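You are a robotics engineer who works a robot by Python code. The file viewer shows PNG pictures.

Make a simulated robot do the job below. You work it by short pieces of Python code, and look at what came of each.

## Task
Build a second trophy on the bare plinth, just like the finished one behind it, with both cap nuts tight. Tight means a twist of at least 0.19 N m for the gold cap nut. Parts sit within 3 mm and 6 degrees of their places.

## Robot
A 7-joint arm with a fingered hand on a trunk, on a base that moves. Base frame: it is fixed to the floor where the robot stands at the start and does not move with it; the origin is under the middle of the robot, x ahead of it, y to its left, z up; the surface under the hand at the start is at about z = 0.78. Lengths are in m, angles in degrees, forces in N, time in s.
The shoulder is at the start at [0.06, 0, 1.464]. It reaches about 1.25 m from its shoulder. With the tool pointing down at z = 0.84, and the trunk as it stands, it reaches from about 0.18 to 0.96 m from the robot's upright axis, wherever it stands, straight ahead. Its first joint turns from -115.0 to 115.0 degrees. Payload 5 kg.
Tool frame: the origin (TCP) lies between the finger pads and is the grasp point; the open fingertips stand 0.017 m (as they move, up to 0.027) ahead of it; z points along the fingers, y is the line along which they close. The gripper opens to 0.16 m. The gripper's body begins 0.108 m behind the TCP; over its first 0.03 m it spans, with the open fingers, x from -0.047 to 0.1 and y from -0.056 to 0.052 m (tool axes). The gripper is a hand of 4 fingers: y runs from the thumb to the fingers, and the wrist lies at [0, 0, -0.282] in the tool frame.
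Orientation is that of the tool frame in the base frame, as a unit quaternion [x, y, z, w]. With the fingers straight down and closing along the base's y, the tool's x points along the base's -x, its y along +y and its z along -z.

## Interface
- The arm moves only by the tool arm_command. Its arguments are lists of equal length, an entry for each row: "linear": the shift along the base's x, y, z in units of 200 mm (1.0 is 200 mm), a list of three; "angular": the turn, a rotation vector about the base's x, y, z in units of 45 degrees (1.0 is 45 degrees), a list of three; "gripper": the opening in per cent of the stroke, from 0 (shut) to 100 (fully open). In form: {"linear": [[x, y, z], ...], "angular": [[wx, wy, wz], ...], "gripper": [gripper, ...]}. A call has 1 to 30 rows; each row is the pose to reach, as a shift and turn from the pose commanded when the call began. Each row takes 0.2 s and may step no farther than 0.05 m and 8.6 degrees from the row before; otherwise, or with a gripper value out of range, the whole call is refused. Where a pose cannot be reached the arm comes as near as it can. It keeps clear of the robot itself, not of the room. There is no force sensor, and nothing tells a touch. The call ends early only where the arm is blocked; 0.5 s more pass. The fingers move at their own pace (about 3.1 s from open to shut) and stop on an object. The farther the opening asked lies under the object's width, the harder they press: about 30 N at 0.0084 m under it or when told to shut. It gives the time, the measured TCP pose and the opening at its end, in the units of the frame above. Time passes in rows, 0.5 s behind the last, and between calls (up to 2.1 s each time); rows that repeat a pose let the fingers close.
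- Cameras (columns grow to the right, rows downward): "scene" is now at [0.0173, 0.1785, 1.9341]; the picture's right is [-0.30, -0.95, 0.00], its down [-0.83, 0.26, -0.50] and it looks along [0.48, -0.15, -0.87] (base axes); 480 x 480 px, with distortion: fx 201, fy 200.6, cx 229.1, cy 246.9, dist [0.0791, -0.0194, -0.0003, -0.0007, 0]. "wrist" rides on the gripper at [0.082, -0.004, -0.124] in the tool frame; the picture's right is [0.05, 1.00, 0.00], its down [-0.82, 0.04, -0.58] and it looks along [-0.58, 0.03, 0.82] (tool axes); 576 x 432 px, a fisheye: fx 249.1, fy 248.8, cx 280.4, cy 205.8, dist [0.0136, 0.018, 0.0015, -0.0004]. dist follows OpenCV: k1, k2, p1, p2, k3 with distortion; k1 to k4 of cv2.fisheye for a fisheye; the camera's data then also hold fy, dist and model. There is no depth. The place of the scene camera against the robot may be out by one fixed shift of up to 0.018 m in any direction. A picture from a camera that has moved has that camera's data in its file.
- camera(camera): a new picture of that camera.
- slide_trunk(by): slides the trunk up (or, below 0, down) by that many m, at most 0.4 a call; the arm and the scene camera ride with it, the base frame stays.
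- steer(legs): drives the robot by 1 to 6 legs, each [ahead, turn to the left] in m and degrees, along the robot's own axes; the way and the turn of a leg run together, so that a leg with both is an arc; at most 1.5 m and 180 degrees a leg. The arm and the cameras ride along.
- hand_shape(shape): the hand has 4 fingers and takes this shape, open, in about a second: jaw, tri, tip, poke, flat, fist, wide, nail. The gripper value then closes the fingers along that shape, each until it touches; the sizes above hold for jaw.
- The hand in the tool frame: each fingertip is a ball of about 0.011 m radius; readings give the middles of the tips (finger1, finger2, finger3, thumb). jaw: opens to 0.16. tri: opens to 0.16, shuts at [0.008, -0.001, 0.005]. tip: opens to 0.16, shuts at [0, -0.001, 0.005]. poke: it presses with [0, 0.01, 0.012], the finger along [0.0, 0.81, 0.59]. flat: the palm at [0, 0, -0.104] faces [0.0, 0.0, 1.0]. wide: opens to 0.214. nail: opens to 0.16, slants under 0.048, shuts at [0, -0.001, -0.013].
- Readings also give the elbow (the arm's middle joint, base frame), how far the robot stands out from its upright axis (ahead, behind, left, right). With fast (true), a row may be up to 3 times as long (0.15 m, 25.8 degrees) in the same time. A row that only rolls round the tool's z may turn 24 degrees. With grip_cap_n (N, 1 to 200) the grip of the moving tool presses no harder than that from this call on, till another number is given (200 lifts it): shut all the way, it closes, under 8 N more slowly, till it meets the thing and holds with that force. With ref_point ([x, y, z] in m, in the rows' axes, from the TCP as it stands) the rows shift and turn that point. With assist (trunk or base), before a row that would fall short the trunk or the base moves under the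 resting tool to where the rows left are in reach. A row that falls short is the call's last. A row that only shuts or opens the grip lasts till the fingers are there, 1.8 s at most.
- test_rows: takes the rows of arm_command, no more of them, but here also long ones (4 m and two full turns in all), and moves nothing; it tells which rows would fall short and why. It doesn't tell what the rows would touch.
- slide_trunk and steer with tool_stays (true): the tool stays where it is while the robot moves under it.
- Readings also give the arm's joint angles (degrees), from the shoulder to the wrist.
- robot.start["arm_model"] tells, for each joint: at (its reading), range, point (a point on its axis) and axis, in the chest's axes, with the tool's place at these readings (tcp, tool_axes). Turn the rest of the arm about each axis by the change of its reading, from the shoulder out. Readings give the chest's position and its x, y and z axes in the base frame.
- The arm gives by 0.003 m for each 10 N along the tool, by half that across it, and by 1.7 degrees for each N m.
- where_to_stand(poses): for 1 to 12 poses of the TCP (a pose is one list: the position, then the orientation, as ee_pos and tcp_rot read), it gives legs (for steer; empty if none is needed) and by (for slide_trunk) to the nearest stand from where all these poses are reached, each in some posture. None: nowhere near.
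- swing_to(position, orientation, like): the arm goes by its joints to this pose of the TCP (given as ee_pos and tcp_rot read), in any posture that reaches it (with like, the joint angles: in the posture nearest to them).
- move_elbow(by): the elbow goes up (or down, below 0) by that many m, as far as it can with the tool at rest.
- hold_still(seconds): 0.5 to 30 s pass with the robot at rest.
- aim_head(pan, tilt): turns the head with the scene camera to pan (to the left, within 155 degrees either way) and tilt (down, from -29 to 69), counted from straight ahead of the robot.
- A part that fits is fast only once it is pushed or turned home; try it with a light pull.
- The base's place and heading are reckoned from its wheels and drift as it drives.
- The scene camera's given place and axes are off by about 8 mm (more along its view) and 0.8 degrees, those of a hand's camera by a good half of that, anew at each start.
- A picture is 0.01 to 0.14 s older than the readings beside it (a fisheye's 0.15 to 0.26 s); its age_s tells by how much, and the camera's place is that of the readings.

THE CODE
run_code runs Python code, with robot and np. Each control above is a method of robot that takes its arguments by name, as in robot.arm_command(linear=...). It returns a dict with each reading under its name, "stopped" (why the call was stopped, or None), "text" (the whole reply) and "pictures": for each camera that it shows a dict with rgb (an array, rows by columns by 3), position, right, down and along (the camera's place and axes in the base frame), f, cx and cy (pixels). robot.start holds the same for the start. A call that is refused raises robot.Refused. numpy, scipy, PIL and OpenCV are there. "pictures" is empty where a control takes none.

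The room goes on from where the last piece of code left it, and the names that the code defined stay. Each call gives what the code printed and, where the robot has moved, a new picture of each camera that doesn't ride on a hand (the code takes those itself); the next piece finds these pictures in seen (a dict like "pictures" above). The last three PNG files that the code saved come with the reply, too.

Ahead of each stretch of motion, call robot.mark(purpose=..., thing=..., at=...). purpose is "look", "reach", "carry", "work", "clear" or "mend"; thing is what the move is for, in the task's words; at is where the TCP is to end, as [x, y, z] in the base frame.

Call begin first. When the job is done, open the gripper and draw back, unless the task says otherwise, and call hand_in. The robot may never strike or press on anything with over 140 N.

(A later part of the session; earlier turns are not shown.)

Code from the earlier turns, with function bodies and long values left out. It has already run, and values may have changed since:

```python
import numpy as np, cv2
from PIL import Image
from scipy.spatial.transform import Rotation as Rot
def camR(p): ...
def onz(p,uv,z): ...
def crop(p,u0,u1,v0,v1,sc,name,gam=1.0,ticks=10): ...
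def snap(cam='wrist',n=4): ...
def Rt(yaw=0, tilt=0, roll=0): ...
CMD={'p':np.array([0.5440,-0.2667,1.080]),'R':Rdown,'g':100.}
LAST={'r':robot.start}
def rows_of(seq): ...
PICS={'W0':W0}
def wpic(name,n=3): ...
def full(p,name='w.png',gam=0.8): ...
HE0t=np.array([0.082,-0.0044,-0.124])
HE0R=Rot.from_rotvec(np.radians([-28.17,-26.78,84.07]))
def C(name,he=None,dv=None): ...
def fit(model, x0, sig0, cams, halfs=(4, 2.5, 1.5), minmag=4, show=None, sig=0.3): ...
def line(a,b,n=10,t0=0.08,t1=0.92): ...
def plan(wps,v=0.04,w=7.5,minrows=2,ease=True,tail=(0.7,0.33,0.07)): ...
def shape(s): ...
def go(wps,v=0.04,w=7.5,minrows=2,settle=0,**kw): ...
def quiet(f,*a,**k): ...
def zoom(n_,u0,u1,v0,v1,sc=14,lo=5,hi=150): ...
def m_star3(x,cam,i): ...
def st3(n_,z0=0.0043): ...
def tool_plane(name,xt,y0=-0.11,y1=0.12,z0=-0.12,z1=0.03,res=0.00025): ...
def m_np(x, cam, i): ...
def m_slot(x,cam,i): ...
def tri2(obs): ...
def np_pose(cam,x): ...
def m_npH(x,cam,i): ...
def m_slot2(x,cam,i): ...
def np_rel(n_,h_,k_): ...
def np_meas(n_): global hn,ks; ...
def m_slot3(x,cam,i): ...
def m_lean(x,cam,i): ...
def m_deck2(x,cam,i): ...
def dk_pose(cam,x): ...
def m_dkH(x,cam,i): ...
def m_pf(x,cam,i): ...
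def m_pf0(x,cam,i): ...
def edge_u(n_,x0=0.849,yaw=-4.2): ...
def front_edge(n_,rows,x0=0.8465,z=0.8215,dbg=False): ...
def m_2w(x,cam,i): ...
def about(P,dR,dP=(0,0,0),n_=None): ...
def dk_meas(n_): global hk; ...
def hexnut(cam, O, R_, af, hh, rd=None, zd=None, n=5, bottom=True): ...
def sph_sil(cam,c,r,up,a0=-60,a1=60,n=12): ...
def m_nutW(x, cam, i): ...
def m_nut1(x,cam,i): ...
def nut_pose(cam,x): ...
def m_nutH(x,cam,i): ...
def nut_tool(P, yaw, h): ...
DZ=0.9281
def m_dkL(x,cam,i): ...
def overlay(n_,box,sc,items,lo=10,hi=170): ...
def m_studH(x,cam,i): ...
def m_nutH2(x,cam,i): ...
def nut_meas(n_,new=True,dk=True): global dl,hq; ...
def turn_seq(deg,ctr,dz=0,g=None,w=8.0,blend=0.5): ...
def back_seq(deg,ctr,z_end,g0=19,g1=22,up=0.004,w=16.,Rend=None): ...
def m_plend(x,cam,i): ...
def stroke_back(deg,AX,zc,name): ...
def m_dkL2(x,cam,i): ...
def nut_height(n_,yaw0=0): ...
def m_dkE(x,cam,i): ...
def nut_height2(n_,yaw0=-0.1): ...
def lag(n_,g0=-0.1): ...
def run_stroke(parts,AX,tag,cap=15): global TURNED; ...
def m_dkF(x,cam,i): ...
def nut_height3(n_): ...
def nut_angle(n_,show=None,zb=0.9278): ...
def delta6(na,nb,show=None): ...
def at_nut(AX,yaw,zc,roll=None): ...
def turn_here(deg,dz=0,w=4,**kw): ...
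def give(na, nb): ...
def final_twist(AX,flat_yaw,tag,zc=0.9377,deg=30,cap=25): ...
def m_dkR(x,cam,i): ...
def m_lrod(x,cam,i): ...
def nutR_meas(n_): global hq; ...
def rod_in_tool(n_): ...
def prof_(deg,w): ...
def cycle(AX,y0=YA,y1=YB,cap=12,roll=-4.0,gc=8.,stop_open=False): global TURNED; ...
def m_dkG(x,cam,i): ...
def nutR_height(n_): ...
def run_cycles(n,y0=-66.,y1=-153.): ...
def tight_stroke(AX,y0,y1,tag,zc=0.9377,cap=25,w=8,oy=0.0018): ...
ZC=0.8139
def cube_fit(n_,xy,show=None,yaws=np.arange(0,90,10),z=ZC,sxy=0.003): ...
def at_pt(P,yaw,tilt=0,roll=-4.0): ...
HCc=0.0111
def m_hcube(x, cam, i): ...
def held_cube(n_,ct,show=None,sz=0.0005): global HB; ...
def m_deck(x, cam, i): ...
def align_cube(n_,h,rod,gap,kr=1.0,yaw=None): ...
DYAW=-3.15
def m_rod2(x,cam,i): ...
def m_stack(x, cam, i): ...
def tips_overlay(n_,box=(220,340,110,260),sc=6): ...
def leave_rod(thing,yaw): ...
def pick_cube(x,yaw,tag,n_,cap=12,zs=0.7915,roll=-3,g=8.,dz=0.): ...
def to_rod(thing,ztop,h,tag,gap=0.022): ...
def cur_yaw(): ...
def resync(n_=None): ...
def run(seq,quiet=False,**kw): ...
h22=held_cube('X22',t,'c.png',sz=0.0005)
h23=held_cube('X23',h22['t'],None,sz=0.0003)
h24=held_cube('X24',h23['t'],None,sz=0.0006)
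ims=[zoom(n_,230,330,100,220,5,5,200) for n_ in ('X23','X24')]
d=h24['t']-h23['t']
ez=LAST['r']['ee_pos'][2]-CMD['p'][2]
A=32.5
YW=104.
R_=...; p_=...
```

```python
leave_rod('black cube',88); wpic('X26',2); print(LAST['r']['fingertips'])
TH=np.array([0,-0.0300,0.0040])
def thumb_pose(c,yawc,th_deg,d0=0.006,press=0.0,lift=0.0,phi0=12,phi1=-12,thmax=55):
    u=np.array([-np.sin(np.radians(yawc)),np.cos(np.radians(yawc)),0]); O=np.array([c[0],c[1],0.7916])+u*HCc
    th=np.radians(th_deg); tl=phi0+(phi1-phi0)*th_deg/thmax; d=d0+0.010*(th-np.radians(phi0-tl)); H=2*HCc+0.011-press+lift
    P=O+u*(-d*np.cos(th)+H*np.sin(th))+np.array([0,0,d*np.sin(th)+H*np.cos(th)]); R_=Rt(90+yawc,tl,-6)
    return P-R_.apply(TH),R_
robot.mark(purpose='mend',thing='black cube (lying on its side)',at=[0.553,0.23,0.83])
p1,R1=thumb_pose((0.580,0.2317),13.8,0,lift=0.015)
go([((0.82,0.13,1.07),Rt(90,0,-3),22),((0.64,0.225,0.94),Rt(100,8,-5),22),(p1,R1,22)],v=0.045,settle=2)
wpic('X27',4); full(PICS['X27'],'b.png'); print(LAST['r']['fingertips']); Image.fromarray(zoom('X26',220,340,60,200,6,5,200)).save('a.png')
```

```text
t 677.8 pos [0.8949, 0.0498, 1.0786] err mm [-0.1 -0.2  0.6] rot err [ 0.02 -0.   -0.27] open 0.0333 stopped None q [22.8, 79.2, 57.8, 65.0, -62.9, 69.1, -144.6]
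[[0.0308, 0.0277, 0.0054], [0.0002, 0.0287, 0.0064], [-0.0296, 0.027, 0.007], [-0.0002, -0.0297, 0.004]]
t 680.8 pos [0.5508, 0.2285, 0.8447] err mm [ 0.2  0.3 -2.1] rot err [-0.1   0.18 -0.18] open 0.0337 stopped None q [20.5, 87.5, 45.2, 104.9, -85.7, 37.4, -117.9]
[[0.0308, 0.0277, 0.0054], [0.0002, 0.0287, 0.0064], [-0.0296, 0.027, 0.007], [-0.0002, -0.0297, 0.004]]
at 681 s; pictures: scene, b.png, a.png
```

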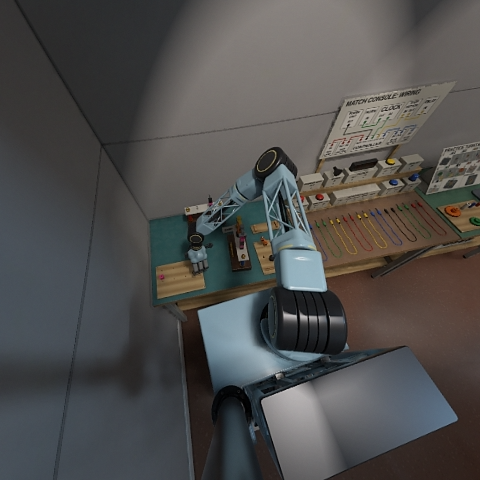

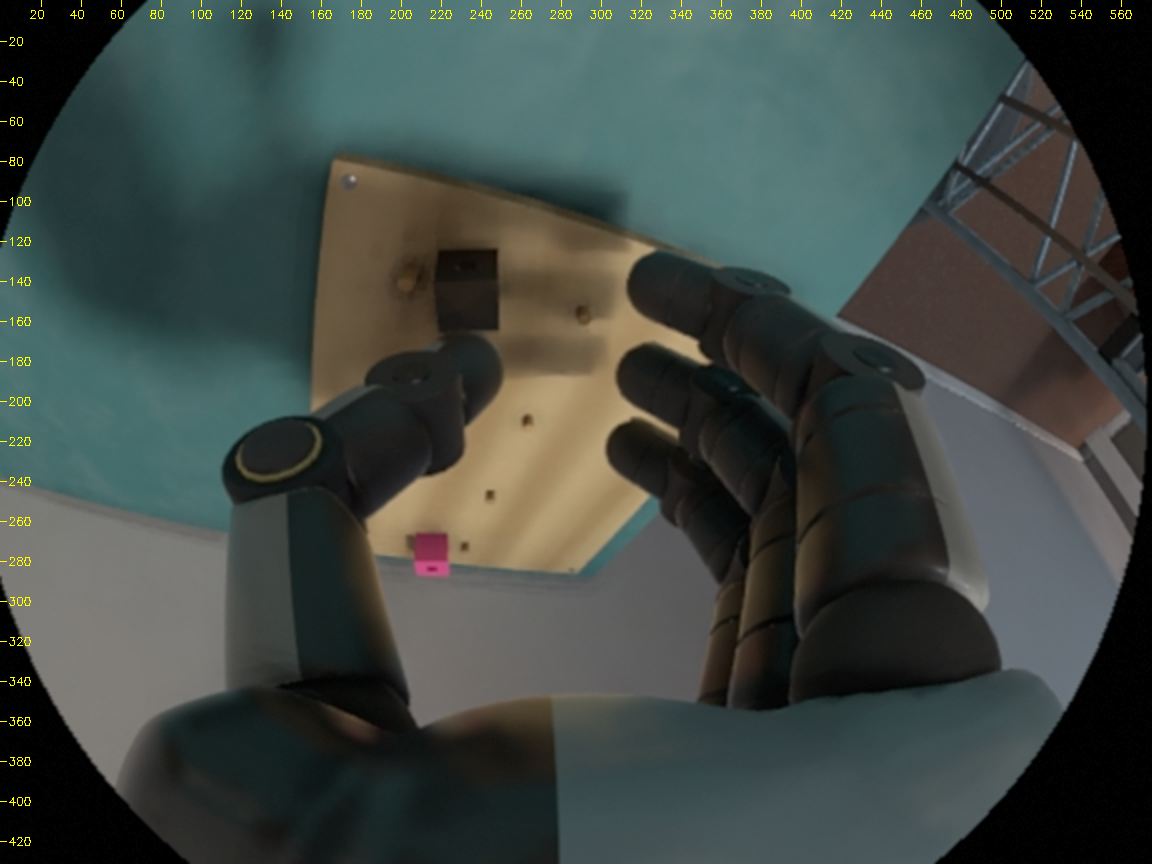

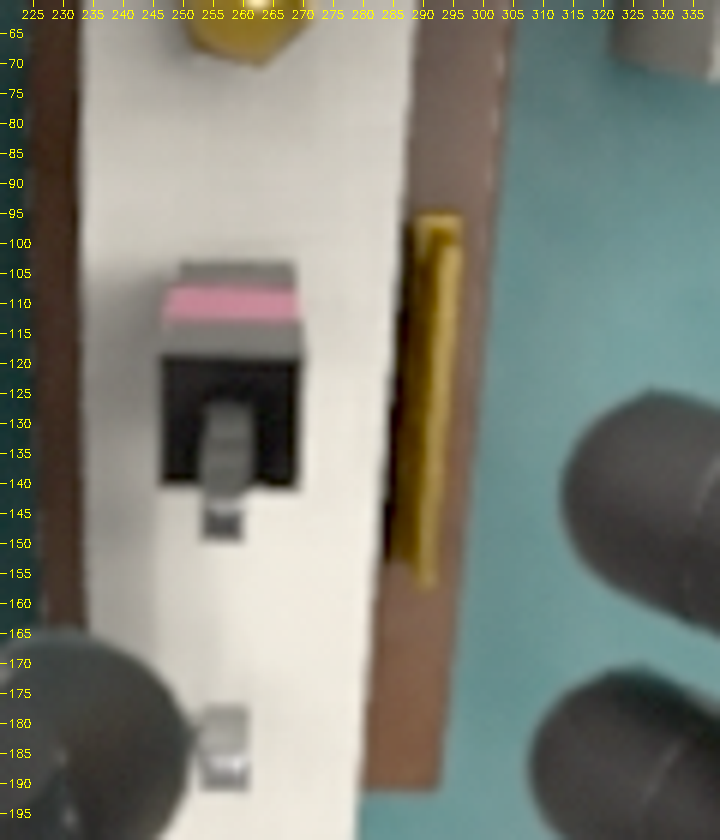

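```python
def m_box(x,cam,i):
    Rb=Rot.from_euler('z',x[3],degrees=True); h=HCc; P=lambda a,b,z:np.array(x[:3])+Rb.apply([a,b,z-h])
    return [line(P(-h,-h,h),P(h,-h,h),8),line(P(-h,h,h),P(h,h,h),8),line(P(-h,-h,-h),P(h,-h,-h),8),line(P(h,-h,h),P(h,h,h),8),line(P(-h,-h,h),P(-h,h,h),8),line(P(-h,-h,-h),P(-h,-h,h),6),line(P(h,-h,-h),P(h,-h,h),6)]
xb=fit(m_box,[0.580,0.2317,0.8138,13.8],[.003,.003,.0003,1],[C('X27')],halfs=(3,2,1.2),minmag=2,show='c.png')
cam=C('X27'); print('tool',cam['ttool'],'cmd',CMD['p'],'cam-derived',PICS['X27']['position']-(Rot.from_matrix(camR(PICS['X27']).T)*HE0R.inv()).apply(HE0t))
xb2=quiet(fit,m_box,[0.580,0.2317,0.8138,13.8],[.0005,.0005,.003,1],[C('X27')],halfs=(3,2,1.2),minmag=2); print(xb2)
```

```text
fit [0.57986, 0.23243, 0.81362, 14.03873] sd [0.0001, 0.00021, 0.00029, 0.56703] n 49 med 0.22
tool [0.5504 0.2285 0.8456] cmd [0.5506 0.2282 0.8468] cam-derived [0.5498 0.2288 0.8456]
[ 0.5799  0.2325  0.8133 14.1859]
at 681 s; pictures: c.png
```

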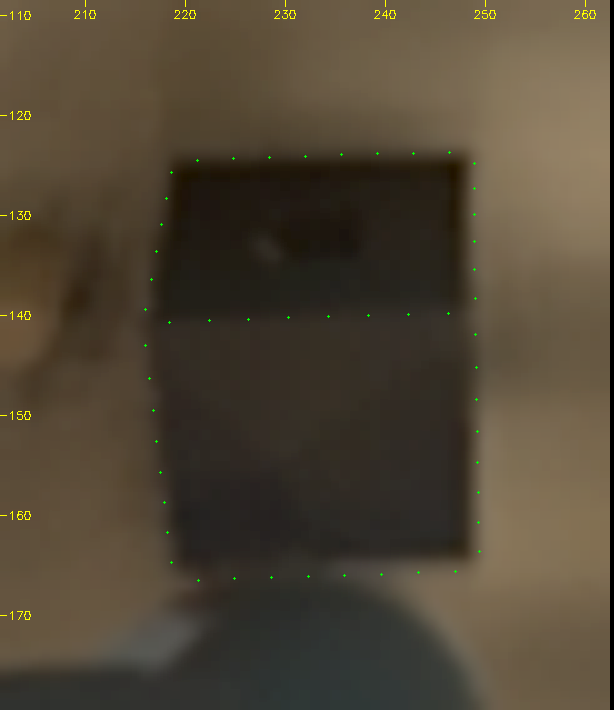

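```python
cB=(0.5799,0.2323)
p_,R_=thumb_pose(cB,14.0,0,press=0.0012)
go([(p_,R_,22)],v=0.006,settle=1); wpic('X28',4); print(LAST['r']['fingertips'])
cam=C('X28'); th=cam['ttool']+cam['Rtool'].apply(LAST['r']['fingertips'][3]); print('thumb',th, 'above top',th[2]-0.011-0.8138)
xb=fit(m_box,[cB[0],cB[1],0.8138,14],[.001,.001,.002,1],[cam],halfs=(3,2,1.2),minmag=2)
Image.fromarray(zoom('X28',180,290,110,220,8,5,160)).save('a.png')
```

```text
t 682.5 pos [0.5523, 0.2281, 0.8354] err mm [ 1.8 -0.6  4.8] rot err [ 0.1  -0.41  0.13] open 0.035 stopped None q [20.3, 88.3, 44.8, 104.3, -87.1, 36.9, -117.8]
[[0.0308, 0.0277, 0.0054], [0.0002, 0.0287, 0.0064], [-0.0296, 0.027, 0.007], [0.0003, -0.029, 0.0029]]
thumb [0.5791 0.2362 0.8294] above top 0.0045641614209744885
fit [0.57982, 0.23256, 0.81299, 13.79996] sd [0.00011, 0.00046, 0.00076, 0.5368] n 44 med 0.15
at 682 s; pictures: scene, a.png
```

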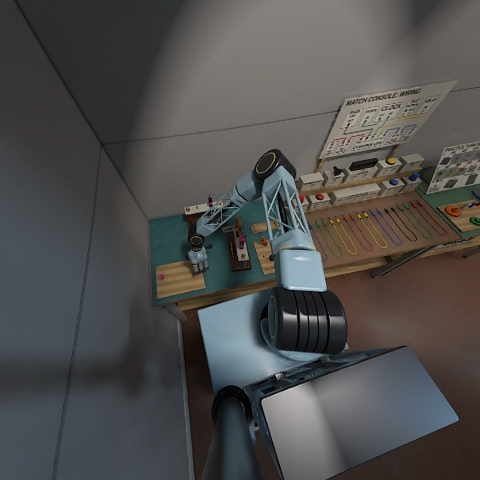

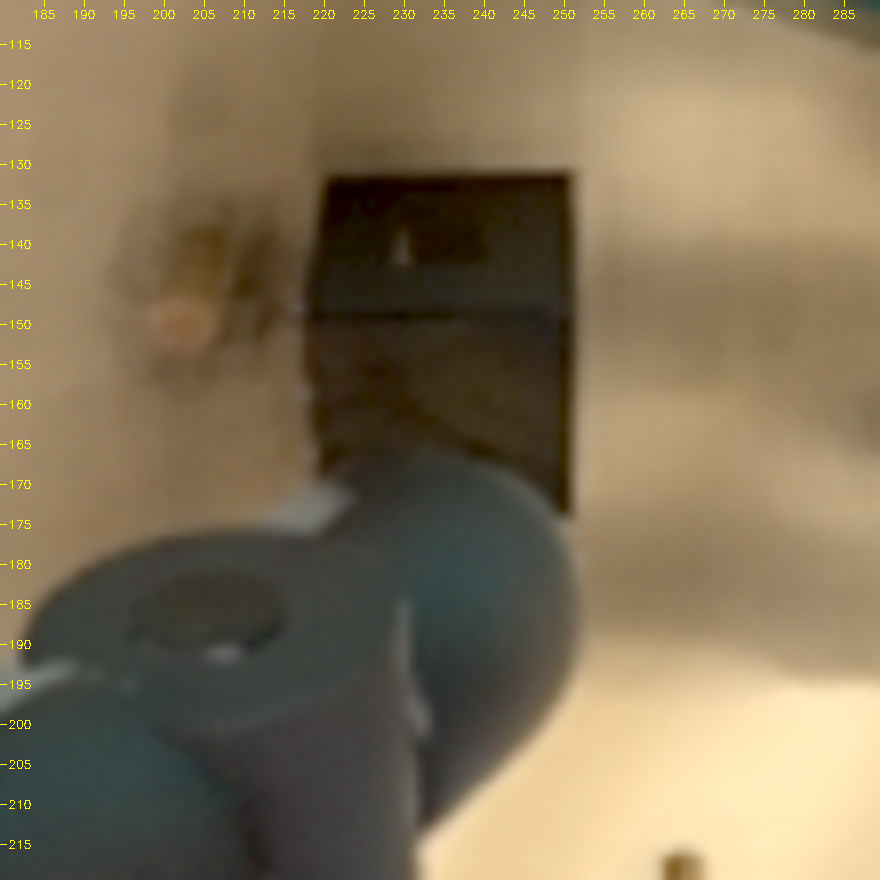

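```python
print(LAST['r']['text']); print(robot.test_rows(linear=[[0,0,0]],angular=[[0,0,0]],gripper=[22])['text'])
p=wpic('X28b',6); print(p['position']-(Rot.from_matrix(camR(p).T)*HE0R.inv()).apply(HE0t), CMD['p'])
Image.fromarray(np.hstack([tips_overlay('X27',(170,290,110,230),6),tips_overlay('X28b',(170,290,110,230),6)])).save('a.png'); full(PICS['X28b'],'b.png')
s=snap('scene',6); crop(s,150,290,150,310,6,'c.png',0.8);
```

```text
time: 682.5
ee_pos: [0.5523, 0.2281, 0.8354]
tcp_rot: [0.787, -0.606, -0.112, -0.026]
opening: 0.035
shape: jaw
fingertips: [[0.0308, 0.0277, 0.0054], [0.0002, 0.0287, 0.0064], [-0.0296, 0.027, 0.007], [0.0003, -0.029, 0.0029]]
joint angles: [20.3, 88.3, 44.8, 104.3, -87.1, 36.9, -117.8]
elbow: [0.5408, -0.1429, 1.436]
joints allow a turn about the tool's z of: [360.0, -50.0]
trunk travel left (down, up): [-0.809, 0.181]
robot x, y, heading: [-0.0012, -0.0003, -0.1]
stands out: [0.655, 0.31, 0.35, 0.35]
chest position: [0.0008, -0.0004, 1.4497]
chest axes: [[1.0, 0.0, 0.0003], [0.0, 1.0, 0.0001], [-0.0003, -0.0001, 1.0]]
head pan, tilt: [-17.7, 60.0]
every row is in reach
fingertips at the last pose, as now bent (base frame): [[0.53, 0.194, 0.822], [0.523, 0.222, 0.828], [0.517, 0.251, 0.834], [0.578, 0.236, 0.825]]
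[0.551  0.2284 0.8346] [0.5505 0.2287 0.8306]
at 682 s; pictures: scene, a.png, b.png, c.png
```

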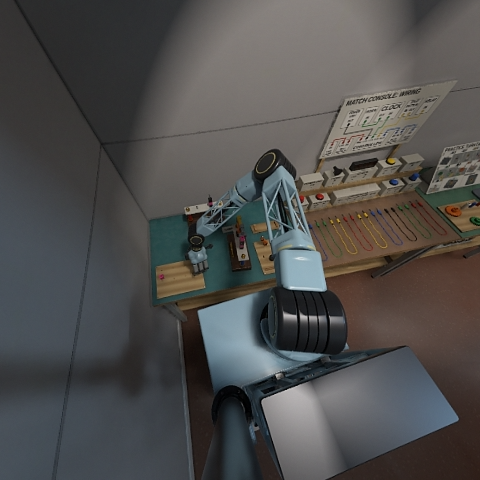

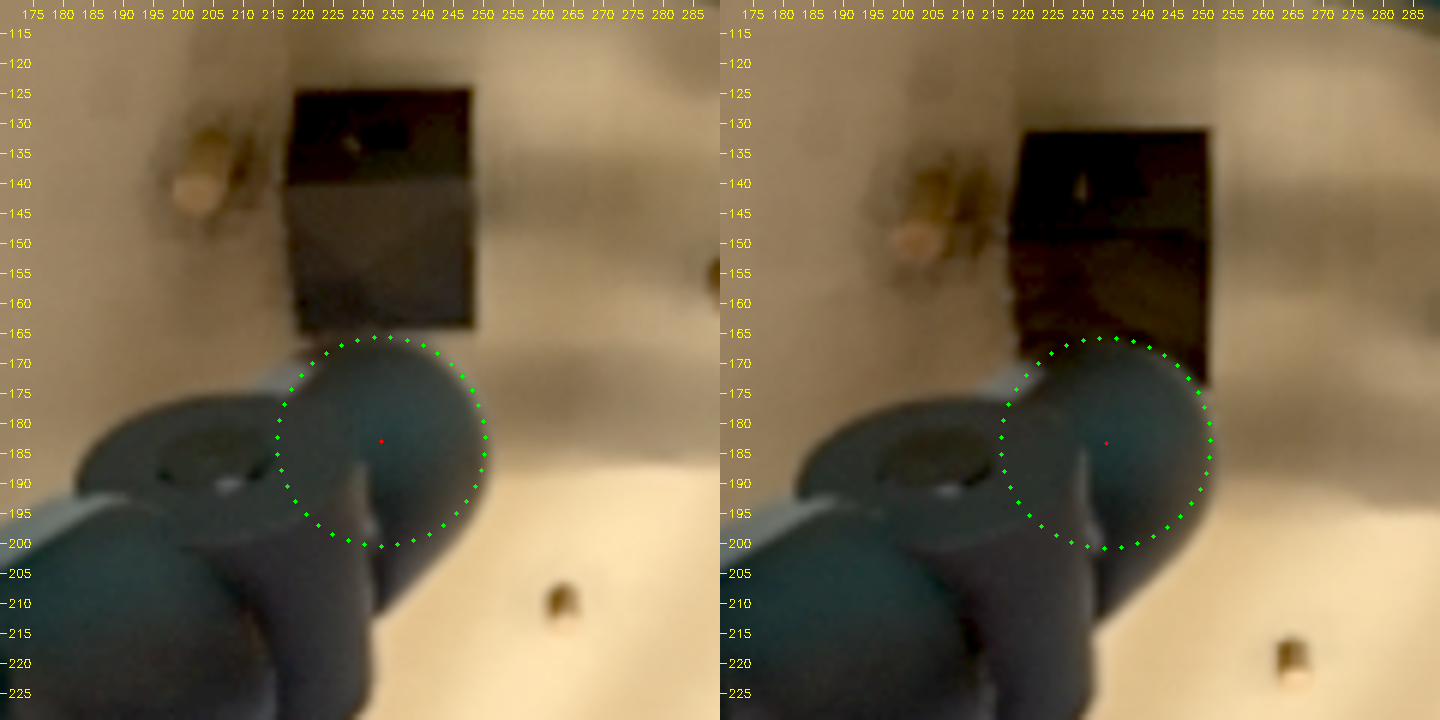

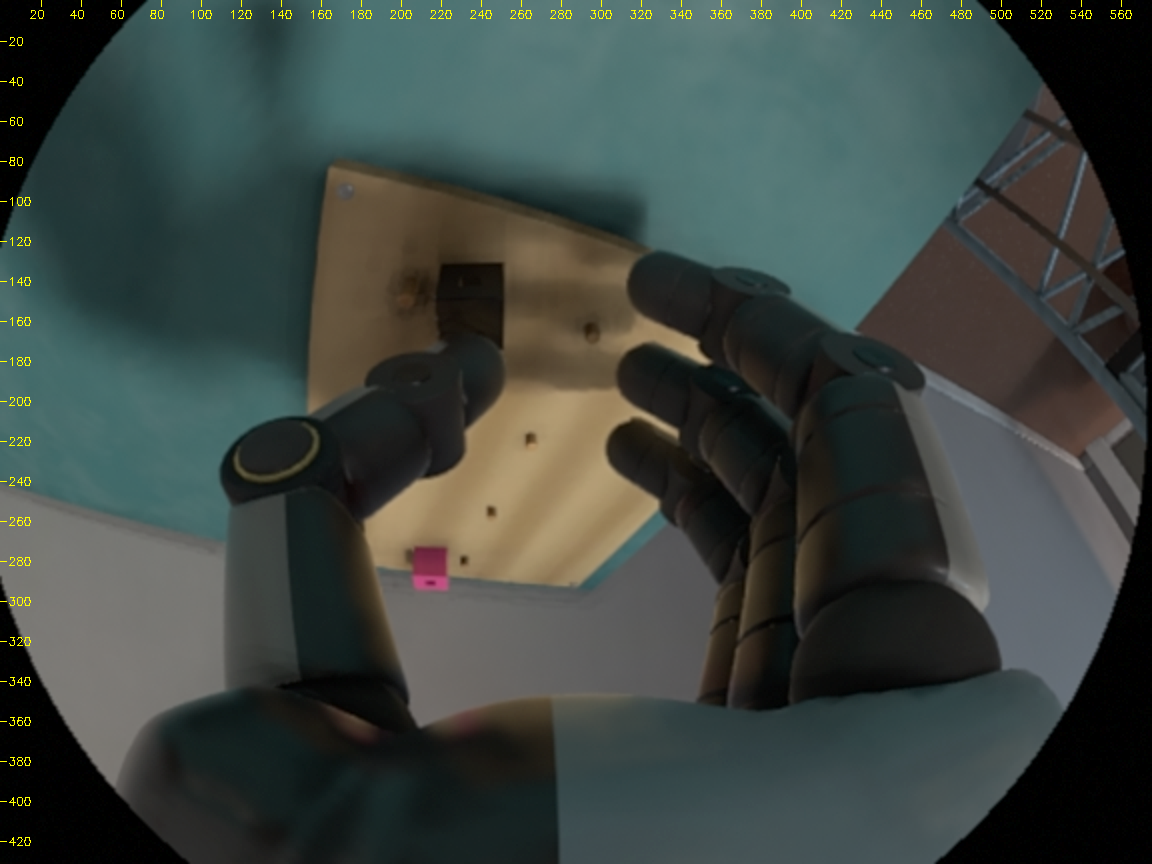

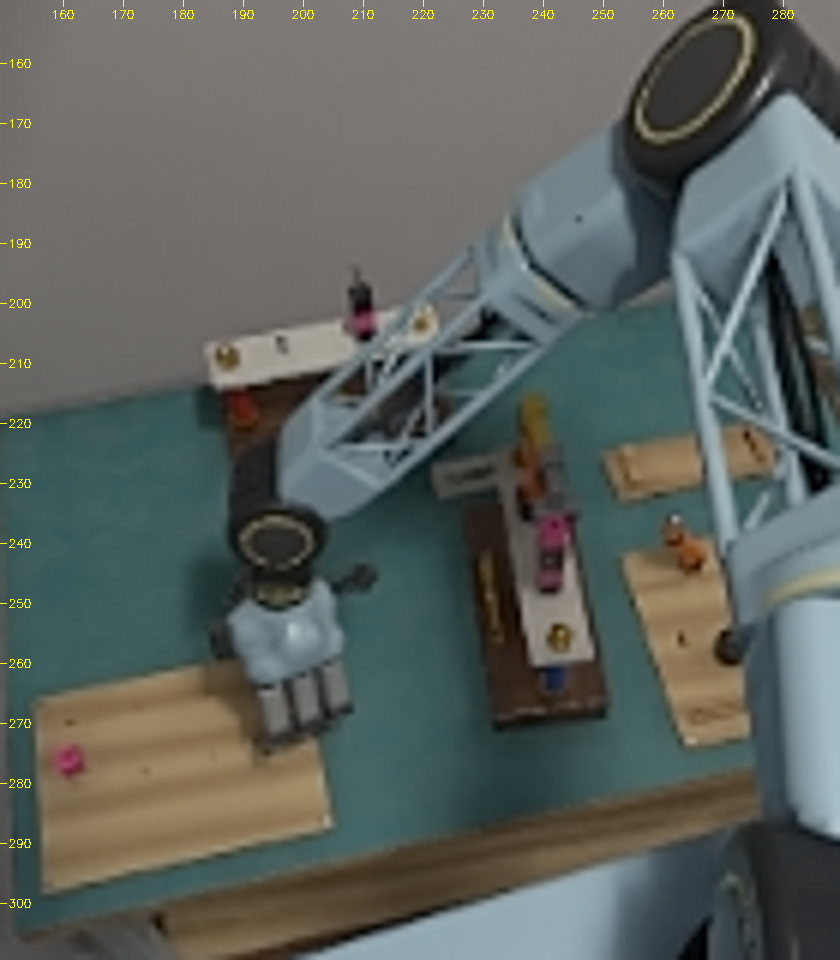

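```python
robot.mark(purpose='mend',thing='black cube (roll it hole-up)',at=[0.547,0.253,0.831])
TH=np.array([0,-0.0295,0.0090])
seq=[thumb_pose(cB,14.0,a,press=0.0022)+(22.,) for a in (0,5,11,17,22,25,25)]
print(seq[0][0]-CMD['p'])
run(seq); wpic('X29',4); print(LAST['r']['fingertips'])
Image.fromarray(np.hstack([zoom(n_,170,290,100,230,6,5,160) for n_ in ('X28b','X29')])).save('a.png')
```

```text
[ 0.0012 -0.0007  0.0038]
t 684.1 pos [0.5503, 0.2409, 0.8368] err mm [ 1.9 -0.4  1.5] rot err [-0.19  0.05  0.03] open 0.0352 stopped None q [11.6, 85.9, 43.0, 103.2, -89.2, 44.0, -107.2]
[[0.0308, 0.0277, 0.0054], [0.0002, 0.0287, 0.0064], [-0.0296, 0.027, 0.007], [-0.0007, -0.03, 0.0041]]
at 684 s; pictures: scene, a.png
```

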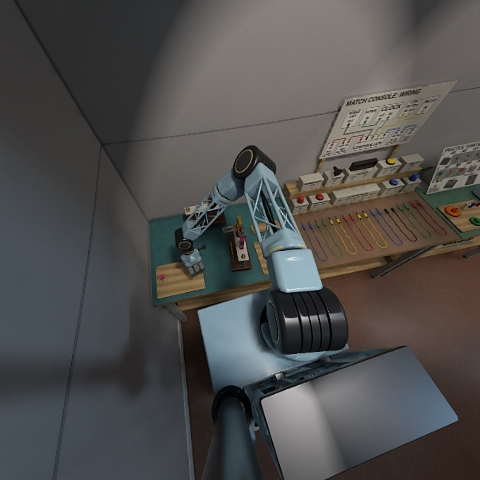

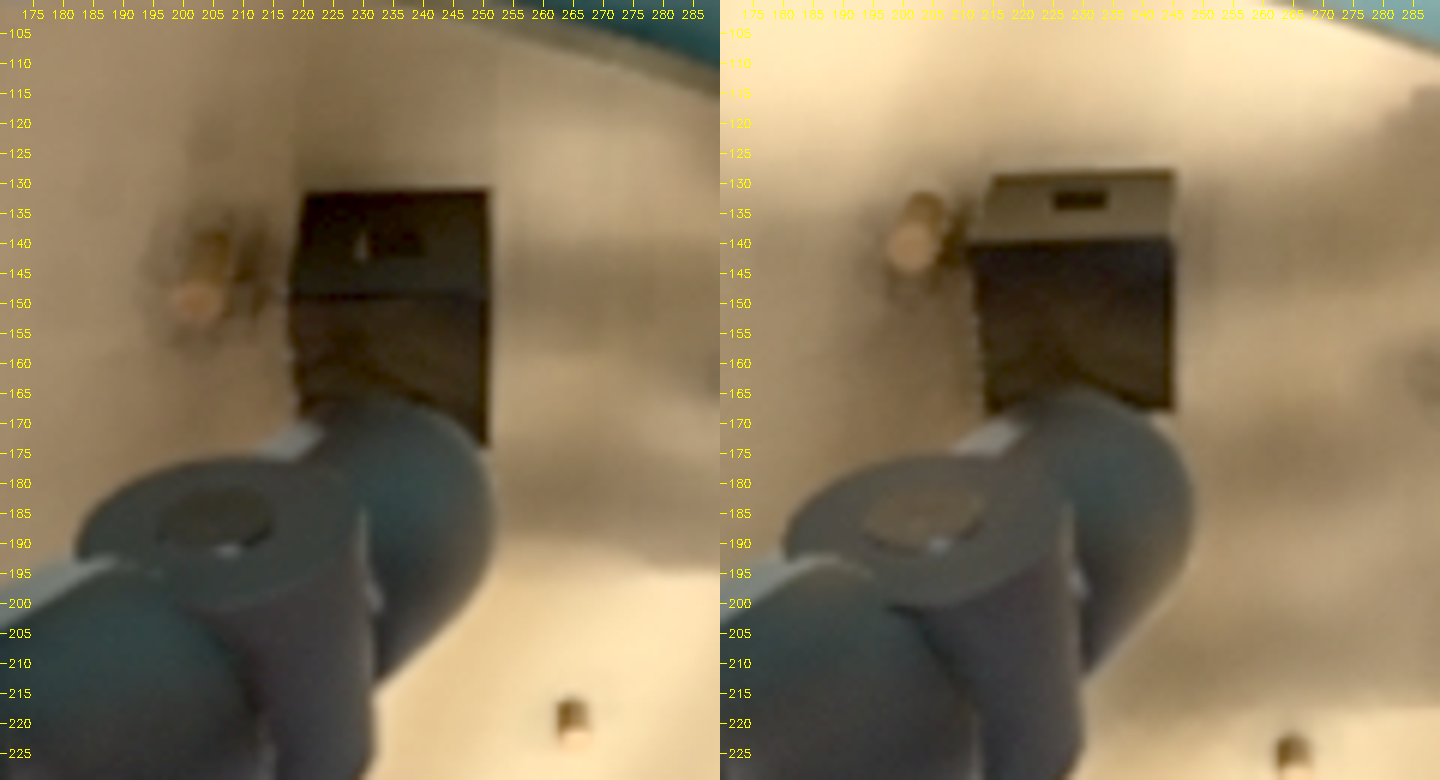

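```python
def m_box2(x,cam,i):
    # x: pivot edge centre xy, yaw, theta
    Rb=Rot.from_euler('z',x[2],degrees=True)*Rot.from_euler('x',-x[3],degrees=True); h=HCc; P=lambda a,b,z:np.array([x[0],x[1],0.7916])+Rb.apply([a,b-h,z+h])
    return [line(P(-h,-h,h),P(h,-h,h),8),line(P(-h,h,h),P(h,h,h),3,0.02,0.15),line(P(-h,-h,-h),P(h,-h,-h),8),line(P(h,-h,h),P(h,h,h),8),line(P(-h,-h,h),P(-h,h,h),8),line(P(-h,-h,-h),P(-h,-h,h),6),line(P(h,-h,-h),P(h,-h,h),6)]
for n_,y0 in (('X28b',0.243),('X29',0.246)):
    xb=fit(m_box2,[0.578 if n_=='X28b' else 0.580,y0,14,0],[.004,.004,3,10],[C(n_)],halfs=(4,2,1.2),minmag=2,show='c.png')
    cam=C(n_); print('thumb',cam['ttool']+cam['Rtool'].apply(PICS[n_]['r']['fingertips'][3]))
print(onz(C('X28b'),np.array([[202,150.]]),0.8037),onz(C('X29'),np.array([[201.5,141.]]),0.8037))
```

```text
fit [0.5772, 0.2425, 14.17807, 1.31343] sd [0.00022, 0.00025, 0.6677, 0.52813] n 43 med 0.11
thumb [0.5791 0.2362 0.8294]
fit [0.58019, 0.24708, 14.54857, 0.08632] sd [0.00018, 0.00019, 0.57753, 0.46137] n 47 med 0.17
thumb [0.5773 0.2485 0.8289]
[[0.6032 0.2338 0.8037]] [[0.6033 0.2347 0.8037]]
at 684 s; pictures: c.png
```

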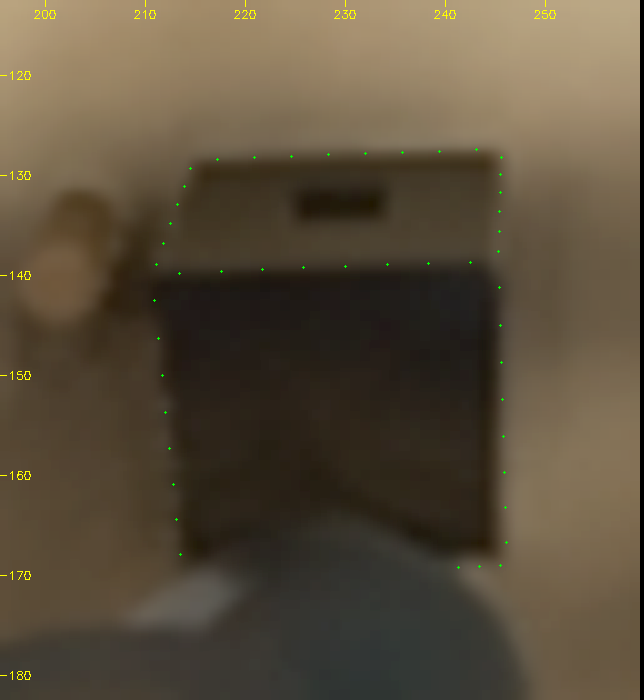

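```python
TH=np.array([0,-0.030,0.004]); yc=14.5; u=np.array([-np.sin(np.radians(yc)),np.cos(np.radians(yc)),0]); O=np.array([0.5802,0.2468,0.7916]); v_=np.array([u[1],-u[0],0])
R_=Rt(90+yc,0,-10); tp=lambda a,z:O-0.001*v_+u*a+[0,0,z]-R_.apply(TH)
def arc(th,h0=0.0185,r=0.010):
    t=np.radians(th); a,b=-0.0222-r,h0-0.8*r*t; return tp(a*np.cos(t)+b*np.sin(t),-a*np.sin(t)+b*np.cos(t))
seq=plan([(CMD['p']+[0,0,0.006],None,22),(tp(-0.028,0.043),R_,22),(tp(-0.0365,0.030),R_,22),(tp(-0.0355,0.0165),R_,22)],v=0.012,w=4)
seq+=[(tp(-0.033,0.0177),R_,22.)]+[(arc(a),R_,22.) for a in (4,10,17,25,33,41,49,57,63)]+[(arc(63)+[0,0,0.006],R_,22.)]*2
run(seq); wpic('X30',4); print(LAST['r']['fingertips'])
Image.fromarray(zoom('X30',150,330,80,260,5,5,200)).save('a.png')
```

```text
t 688.4 pos [0.5535, 0.2337, 0.8407] err mm [0.7 0.2 0.9] rot err [ 0.01  0.23 -0.06] open 0.0345 stopped None q [11.9, 86.4, 44.2, 100.5, -82.2, 47.7, -114.3]
[[0.0308, 0.0277, 0.0054], [0.0002, 0.0287, 0.0064], [-0.0296, 0.027, 0.007], [-0.0007, -0.03, 0.0041]]
at 688 s; pictures: scene, a.png
```

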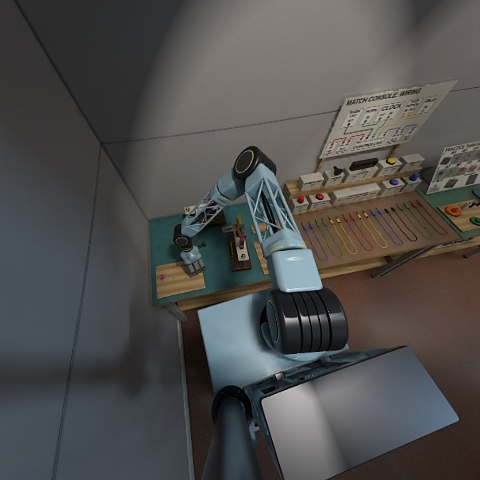

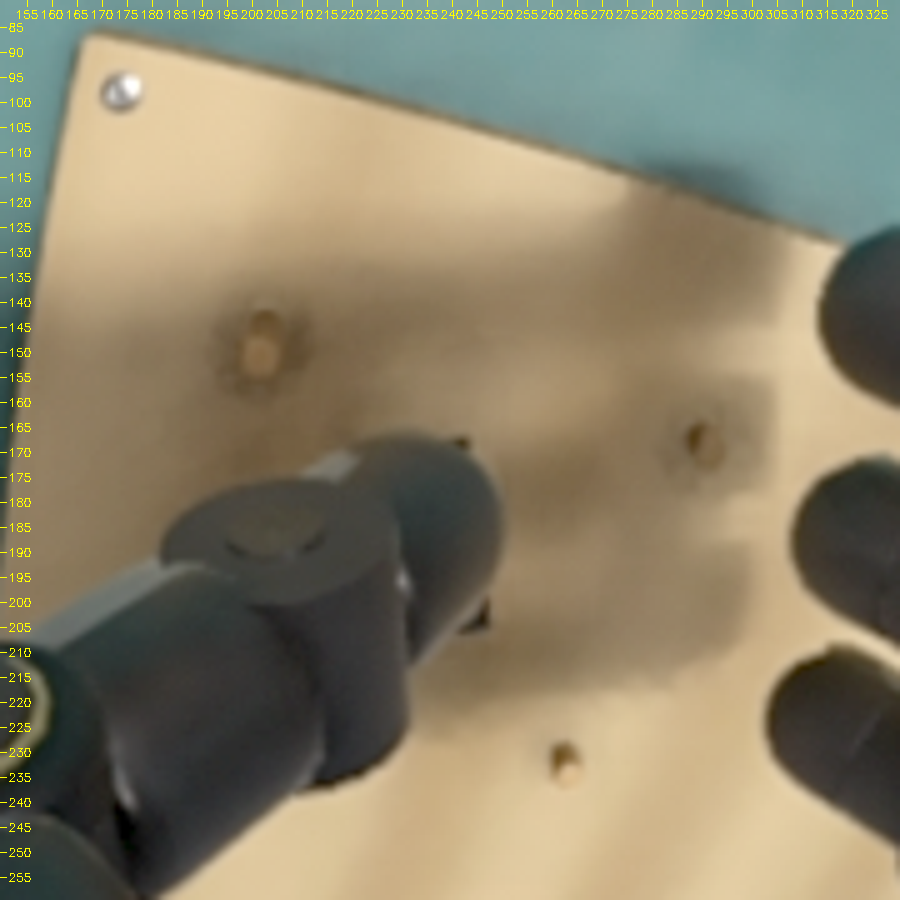

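```python
cam=C('X30'); A_=onz(cam,np.array([[243.7,166.8]]),0.7916)[0]; B_=onz(cam,np.array([[247.5,205.3]]),0.8138)[0]; print(A_,B_,B_-A_)
cB=(A_+B_)[:2]/2+HCc*v_[:2]; print(cB)
p1,R1=at_pt([cB[0],cB[1],0.7915+0.0117+0.036],104.5,0,-3)
go([(p1,R1,21)],v=0.015,w=4,settle=1); wpic('X31',4)
Image.fromarray(zoom('X31',180,360,90,240,5,5,200)).save('a.png')
```

```text
[0.5696 0.2474 0.7916] [0.5634 0.268  0.8138] [-0.0062  0.0206  0.0222]
[0.5772 0.2605]
t 689.7 pos [0.5769, 0.2608, 0.8455] err mm [-0.1  0.3  1. ] rot err [-0.08  0.34 -0.19] open 0.0345 stopped None q [9.0, 84.5, 43.0, 101.1, -89.1, 43.7, -106.4]
at 690 s; pictures: scene, a.png
```

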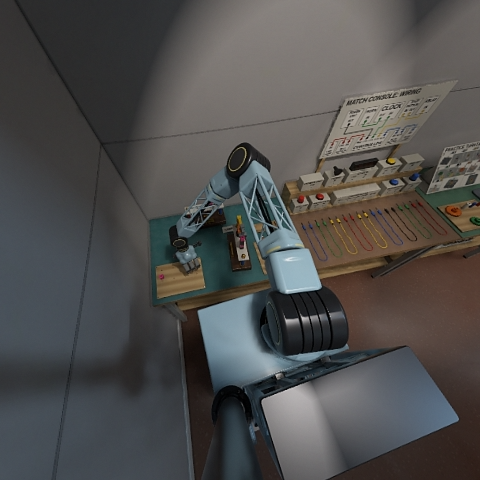

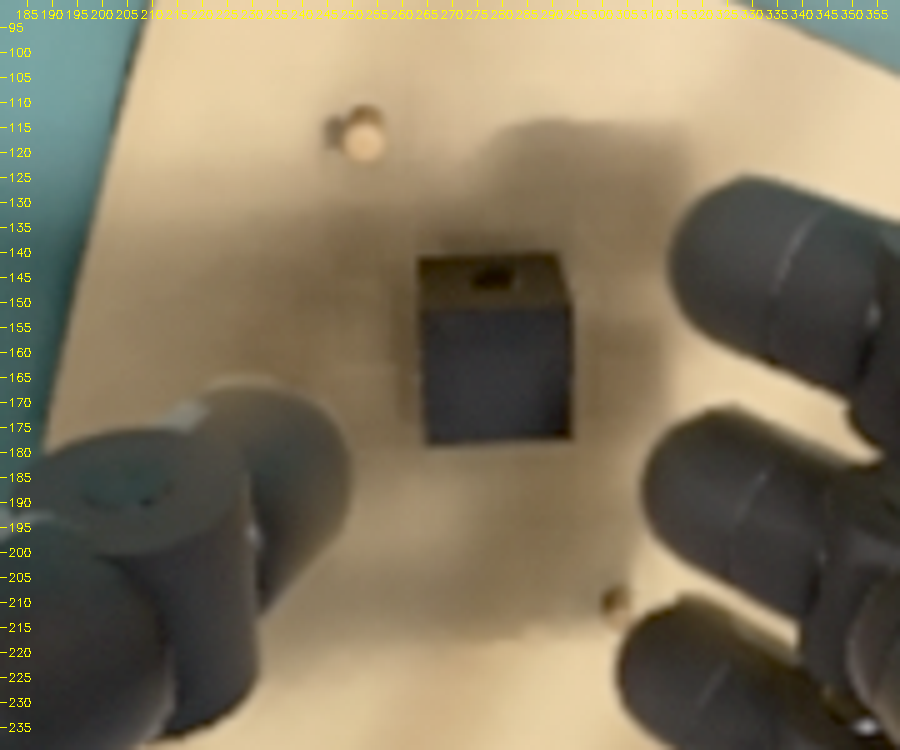

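```python
x=cube_fit('X31',cB,None,yaws=[12,18,24])
robot.mark(purpose='mend',thing='black cube (pinch it to roll it hole-up)',at=[float(x[0]),float(x[1]),0.811])
shape('tip')
YW=90+x[3]; A=33.
p1,R1=at_pt([x[0],x[1],0.7915+0.015+0.022],YW,-A,-5)
seq=plan([(p1,R1,22)],v=0.004,w=3.5); seq=[(p,R,22.) for p,R,g in seq]; print(len(seq)); run(seq+[seq[-1]]*max(1,13-len(seq))); wpic('X32',4); print(LAST['r']['fingertips'])
full(PICS['X32'],'a.png'); x2=cube_fit('X32',x[:2],'c.png',yaws=[x[3]])
```

```text
fit [0.57593, 0.26013, 0.8139, 18.17539, 0.01109, 0.00335] sd [0.0001, 0.00013, 0.0001, 0.77346, 6e-05, 0.0001] n 33 med 0.11
12
t 693.7 pos [0.5756, 0.264, 0.834] err mm [0.6 1.1 1. ] rot err [ 0.15  0.03 -0.24] open 0.0352 stopped None q [-13.1, 86.5, 35.6, 89.2, -84.1, 69.1, -98.8]
[[0.0301, 0.1223, -0.0118], [-0.0004, 0.0225, 0.0053], [-0.0298, 0.1192, -0.0092], [-0.0002, -0.0316, 0.0023]]
fit [0.57528, 0.26148, 0.8139, 18.52661, 0.01112, 0.00334] sd [0.00013, 0.0001, 0.0001, 0.86219, 7e-05, 0.0001] n 36 med 0.14
at 694 s; pictures: scene, a.png, c.png
```

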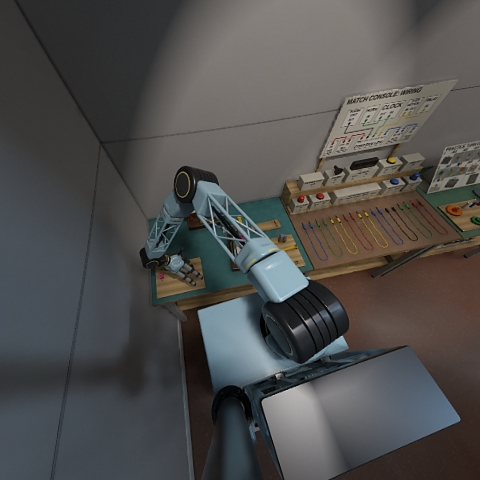

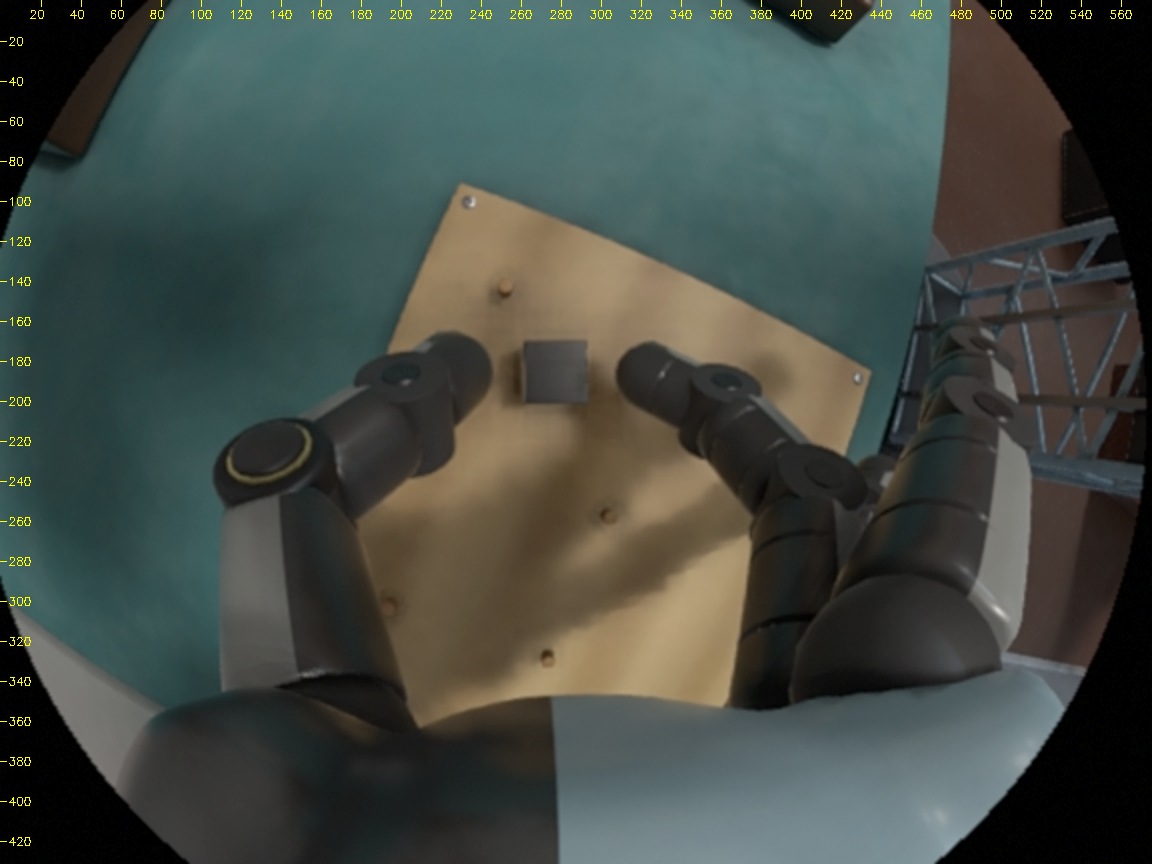

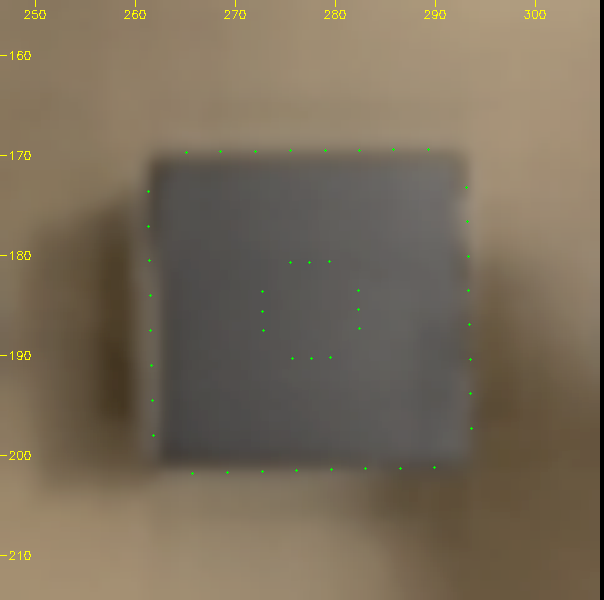

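```python
e=CMD['p']-C('X32')['ttool']
p_,R_=at_pt([x2[0]+0.6*e[0],x2[1]+0.6*e[1],0.7915+0.0135],YW,-A,-5)
seq=plan([(p_,R_,20)],v=0.01)+[(p_,R_,8.)]*4
r=run(seq,grip_cap_n=12); print(r['fingertips']); wpic('X33',3)
Image.fromarray(zoom('X33',220,340,130,240,7,5,200)).save('a.png'); x3=cube_fit('X33',x2[:2],None,yaws=[x2[3]])
cam=C('X33'); ct=cam['Rtool'].inv().apply(np.array([x3[0],x3[1],ZC-HCc])-cam['ttool']); print(ct)
```

```text
t 697.0 pos [0.5765, 0.2647, 0.8114] err mm [2.2 0.8 1.9] rot err [ 0.19 -0.28 -0.15] open 0.0201 stopped None q [-14.1, 88.5, 34.6, 86.9, -84.6, 68.0, -98.8]
[[0.0297, 0.0995, 0.0019], [0.0003, 0.0168, 0.0053], [-0.0295, 0.099, 0.002], [-0.0003, -0.0233, 0.0041]]
fit [0.57866, 0.26309, 0.8139, 16.78791, 0.01115, 0.00335] sd [0.00012, 9e-05, 0.0001, 0.76873, 6e-05, 9e-05] n 32 med 0.14
[-0.0022 -0.0027  0.0085]
at 697 s; pictures: scene, a.png
```

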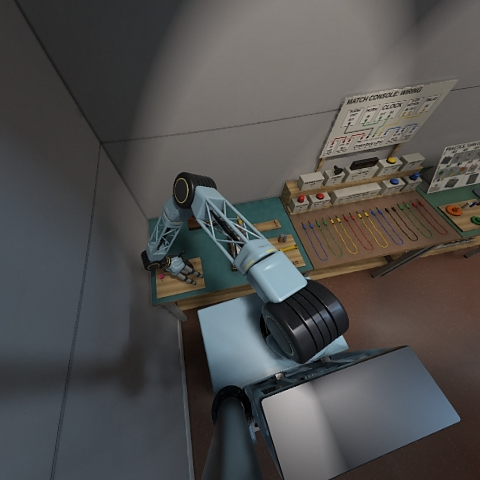

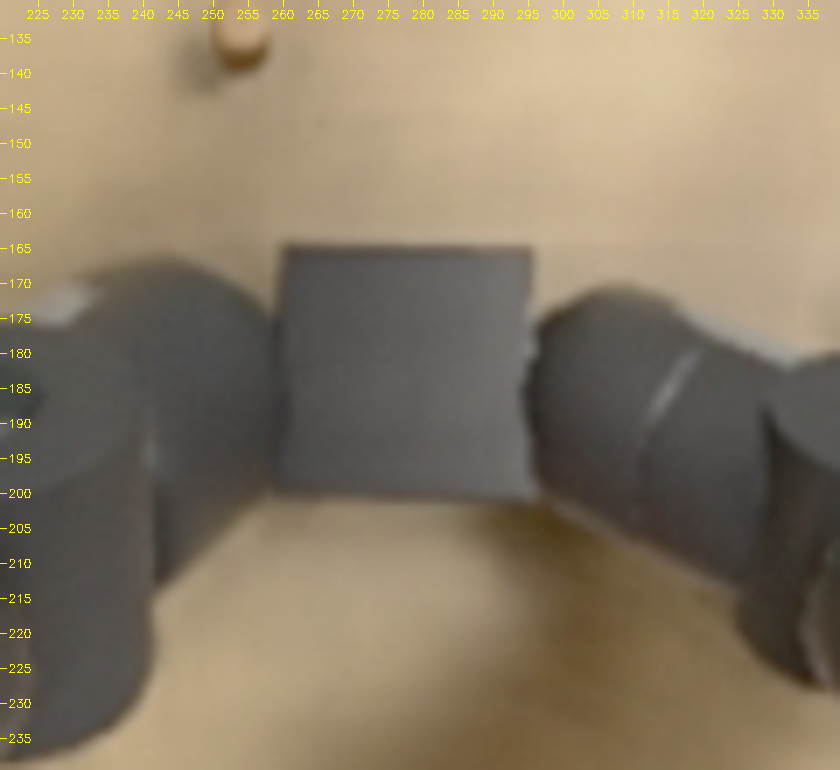

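```python
robot.mark(purpose='mend',thing='black cube (roll it hole-up)',at=[0.568,0.33,0.813])
def at_c(P,yaw,tilt,roll,t=ct):
    R_=Rt(yaw,tilt,roll); return np.array(P)-R_.apply(t),R_
go([at_c((0.577,0.27,0.825),106,-25,-5)+(None,),at_c((0.573,0.32,0.832),97,20,-6)+(None,),at_c((0.572,0.335,0.822),93,34,-6.5)+(None,),at_c((0.572,0.335,0.7915+0.0150),93,34,-6.5)+(None,)],v=[0.015,0.02,0.015,0.007],w=7,settle=1)
wpic('X34',3); print(LAST['r']['fingertips'],LAST['r']['elbow']); Image.fromarray(np.hstack([zoom(n_,220,340,130,240,6,5,200) for n_ in ('X33','X34')])).save('a.png')
```

```text
t 700.3 pos [0.5701, 0.3275, 0.8134] err mm [-0.5 -0.7  0.9] rot err [-0.05  0.3   0.28] open 0.0193 stopped None q [26.6, 101.4, 52.7, 97.1, -77.5, 27.2, -129.6]
[[0.0304, 0.0976, 0.0032], [-0.0001, 0.0185, 0.0055], [-0.0303, 0.0953, 0.0034], [-0.0003, -0.0233, 0.0041]] [0.5097, -0.1876, 1.3221]
at 700 s; pictures: scene, a.png
```

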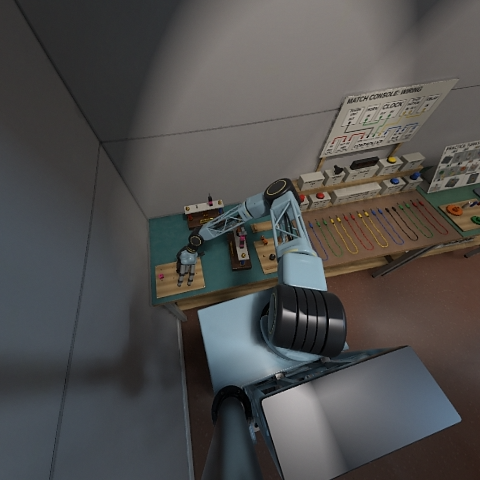

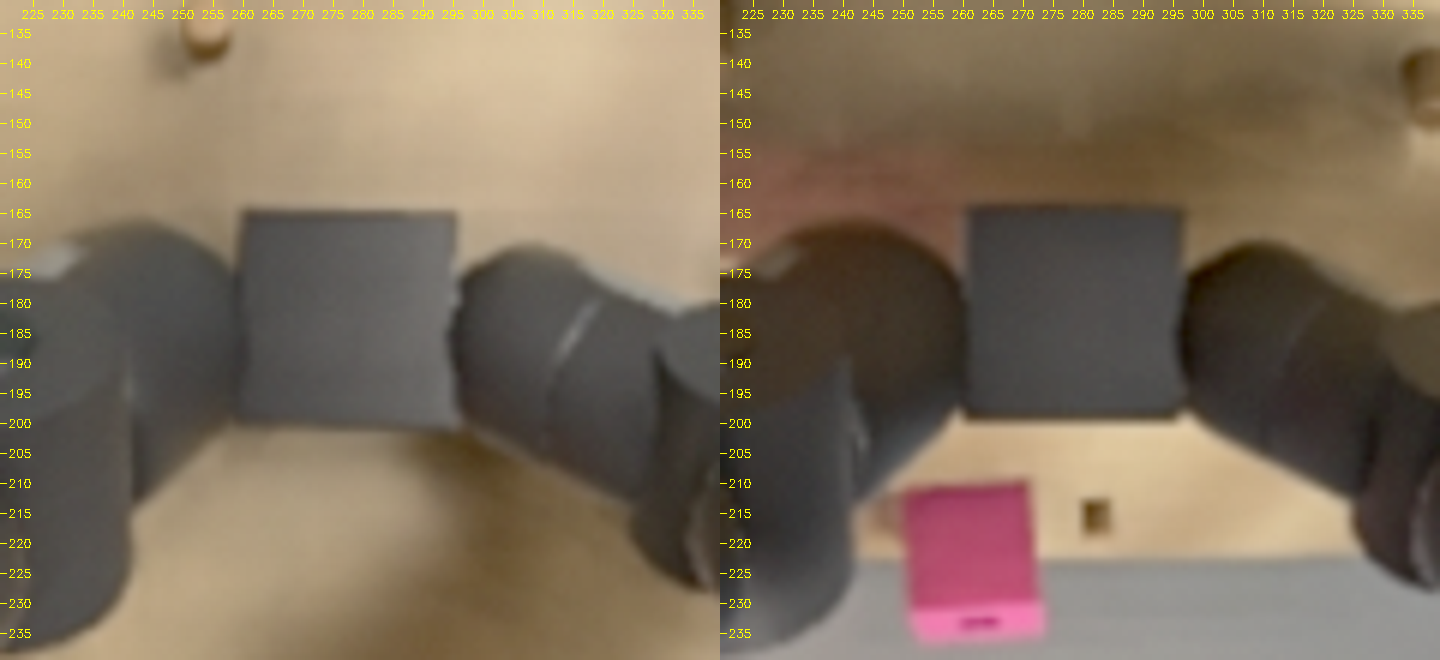

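```python
p0,R0=CMD['p'].copy(),CMD['R']; CMDs=dict(CMD); CMD['g']=23.
seq=[(p0,R0,23.)]*3+plan([at_pt((0.572,0.331,0.822),93,22,-5)+(23,),at_pt((0.572,0.33,0.7915+0.0117+0.03),93,0,-4)+(23,)],v=0.01,w=7); CMD.update(CMDs)
run(seq+[seq[-1]]); wpic('X35',4); print(LAST['r']['fingertips'],LAST['r']['elbow']); full(PICS['X35'],'a.png')
```

```text
t 703.9 pos [0.5732, 0.3298, 0.8386] err mm [ 1.3 -0.2  0.1] rot err [0.1  0.22 0.08] open 0.037 stopped None q [2.7, 84.6, 44.6, 97.1, -83.5, 44.5, -95.3]
[[0.0303, 0.1183, -0.0087], [-0.0002, 0.0285, 0.0067], [-0.03, 0.1248, -0.015], [0.0004, -0.0313, 0.0039]] [0.5581, 0.0098, 1.4513]
at 704 s; pictures: scene, a.png
```

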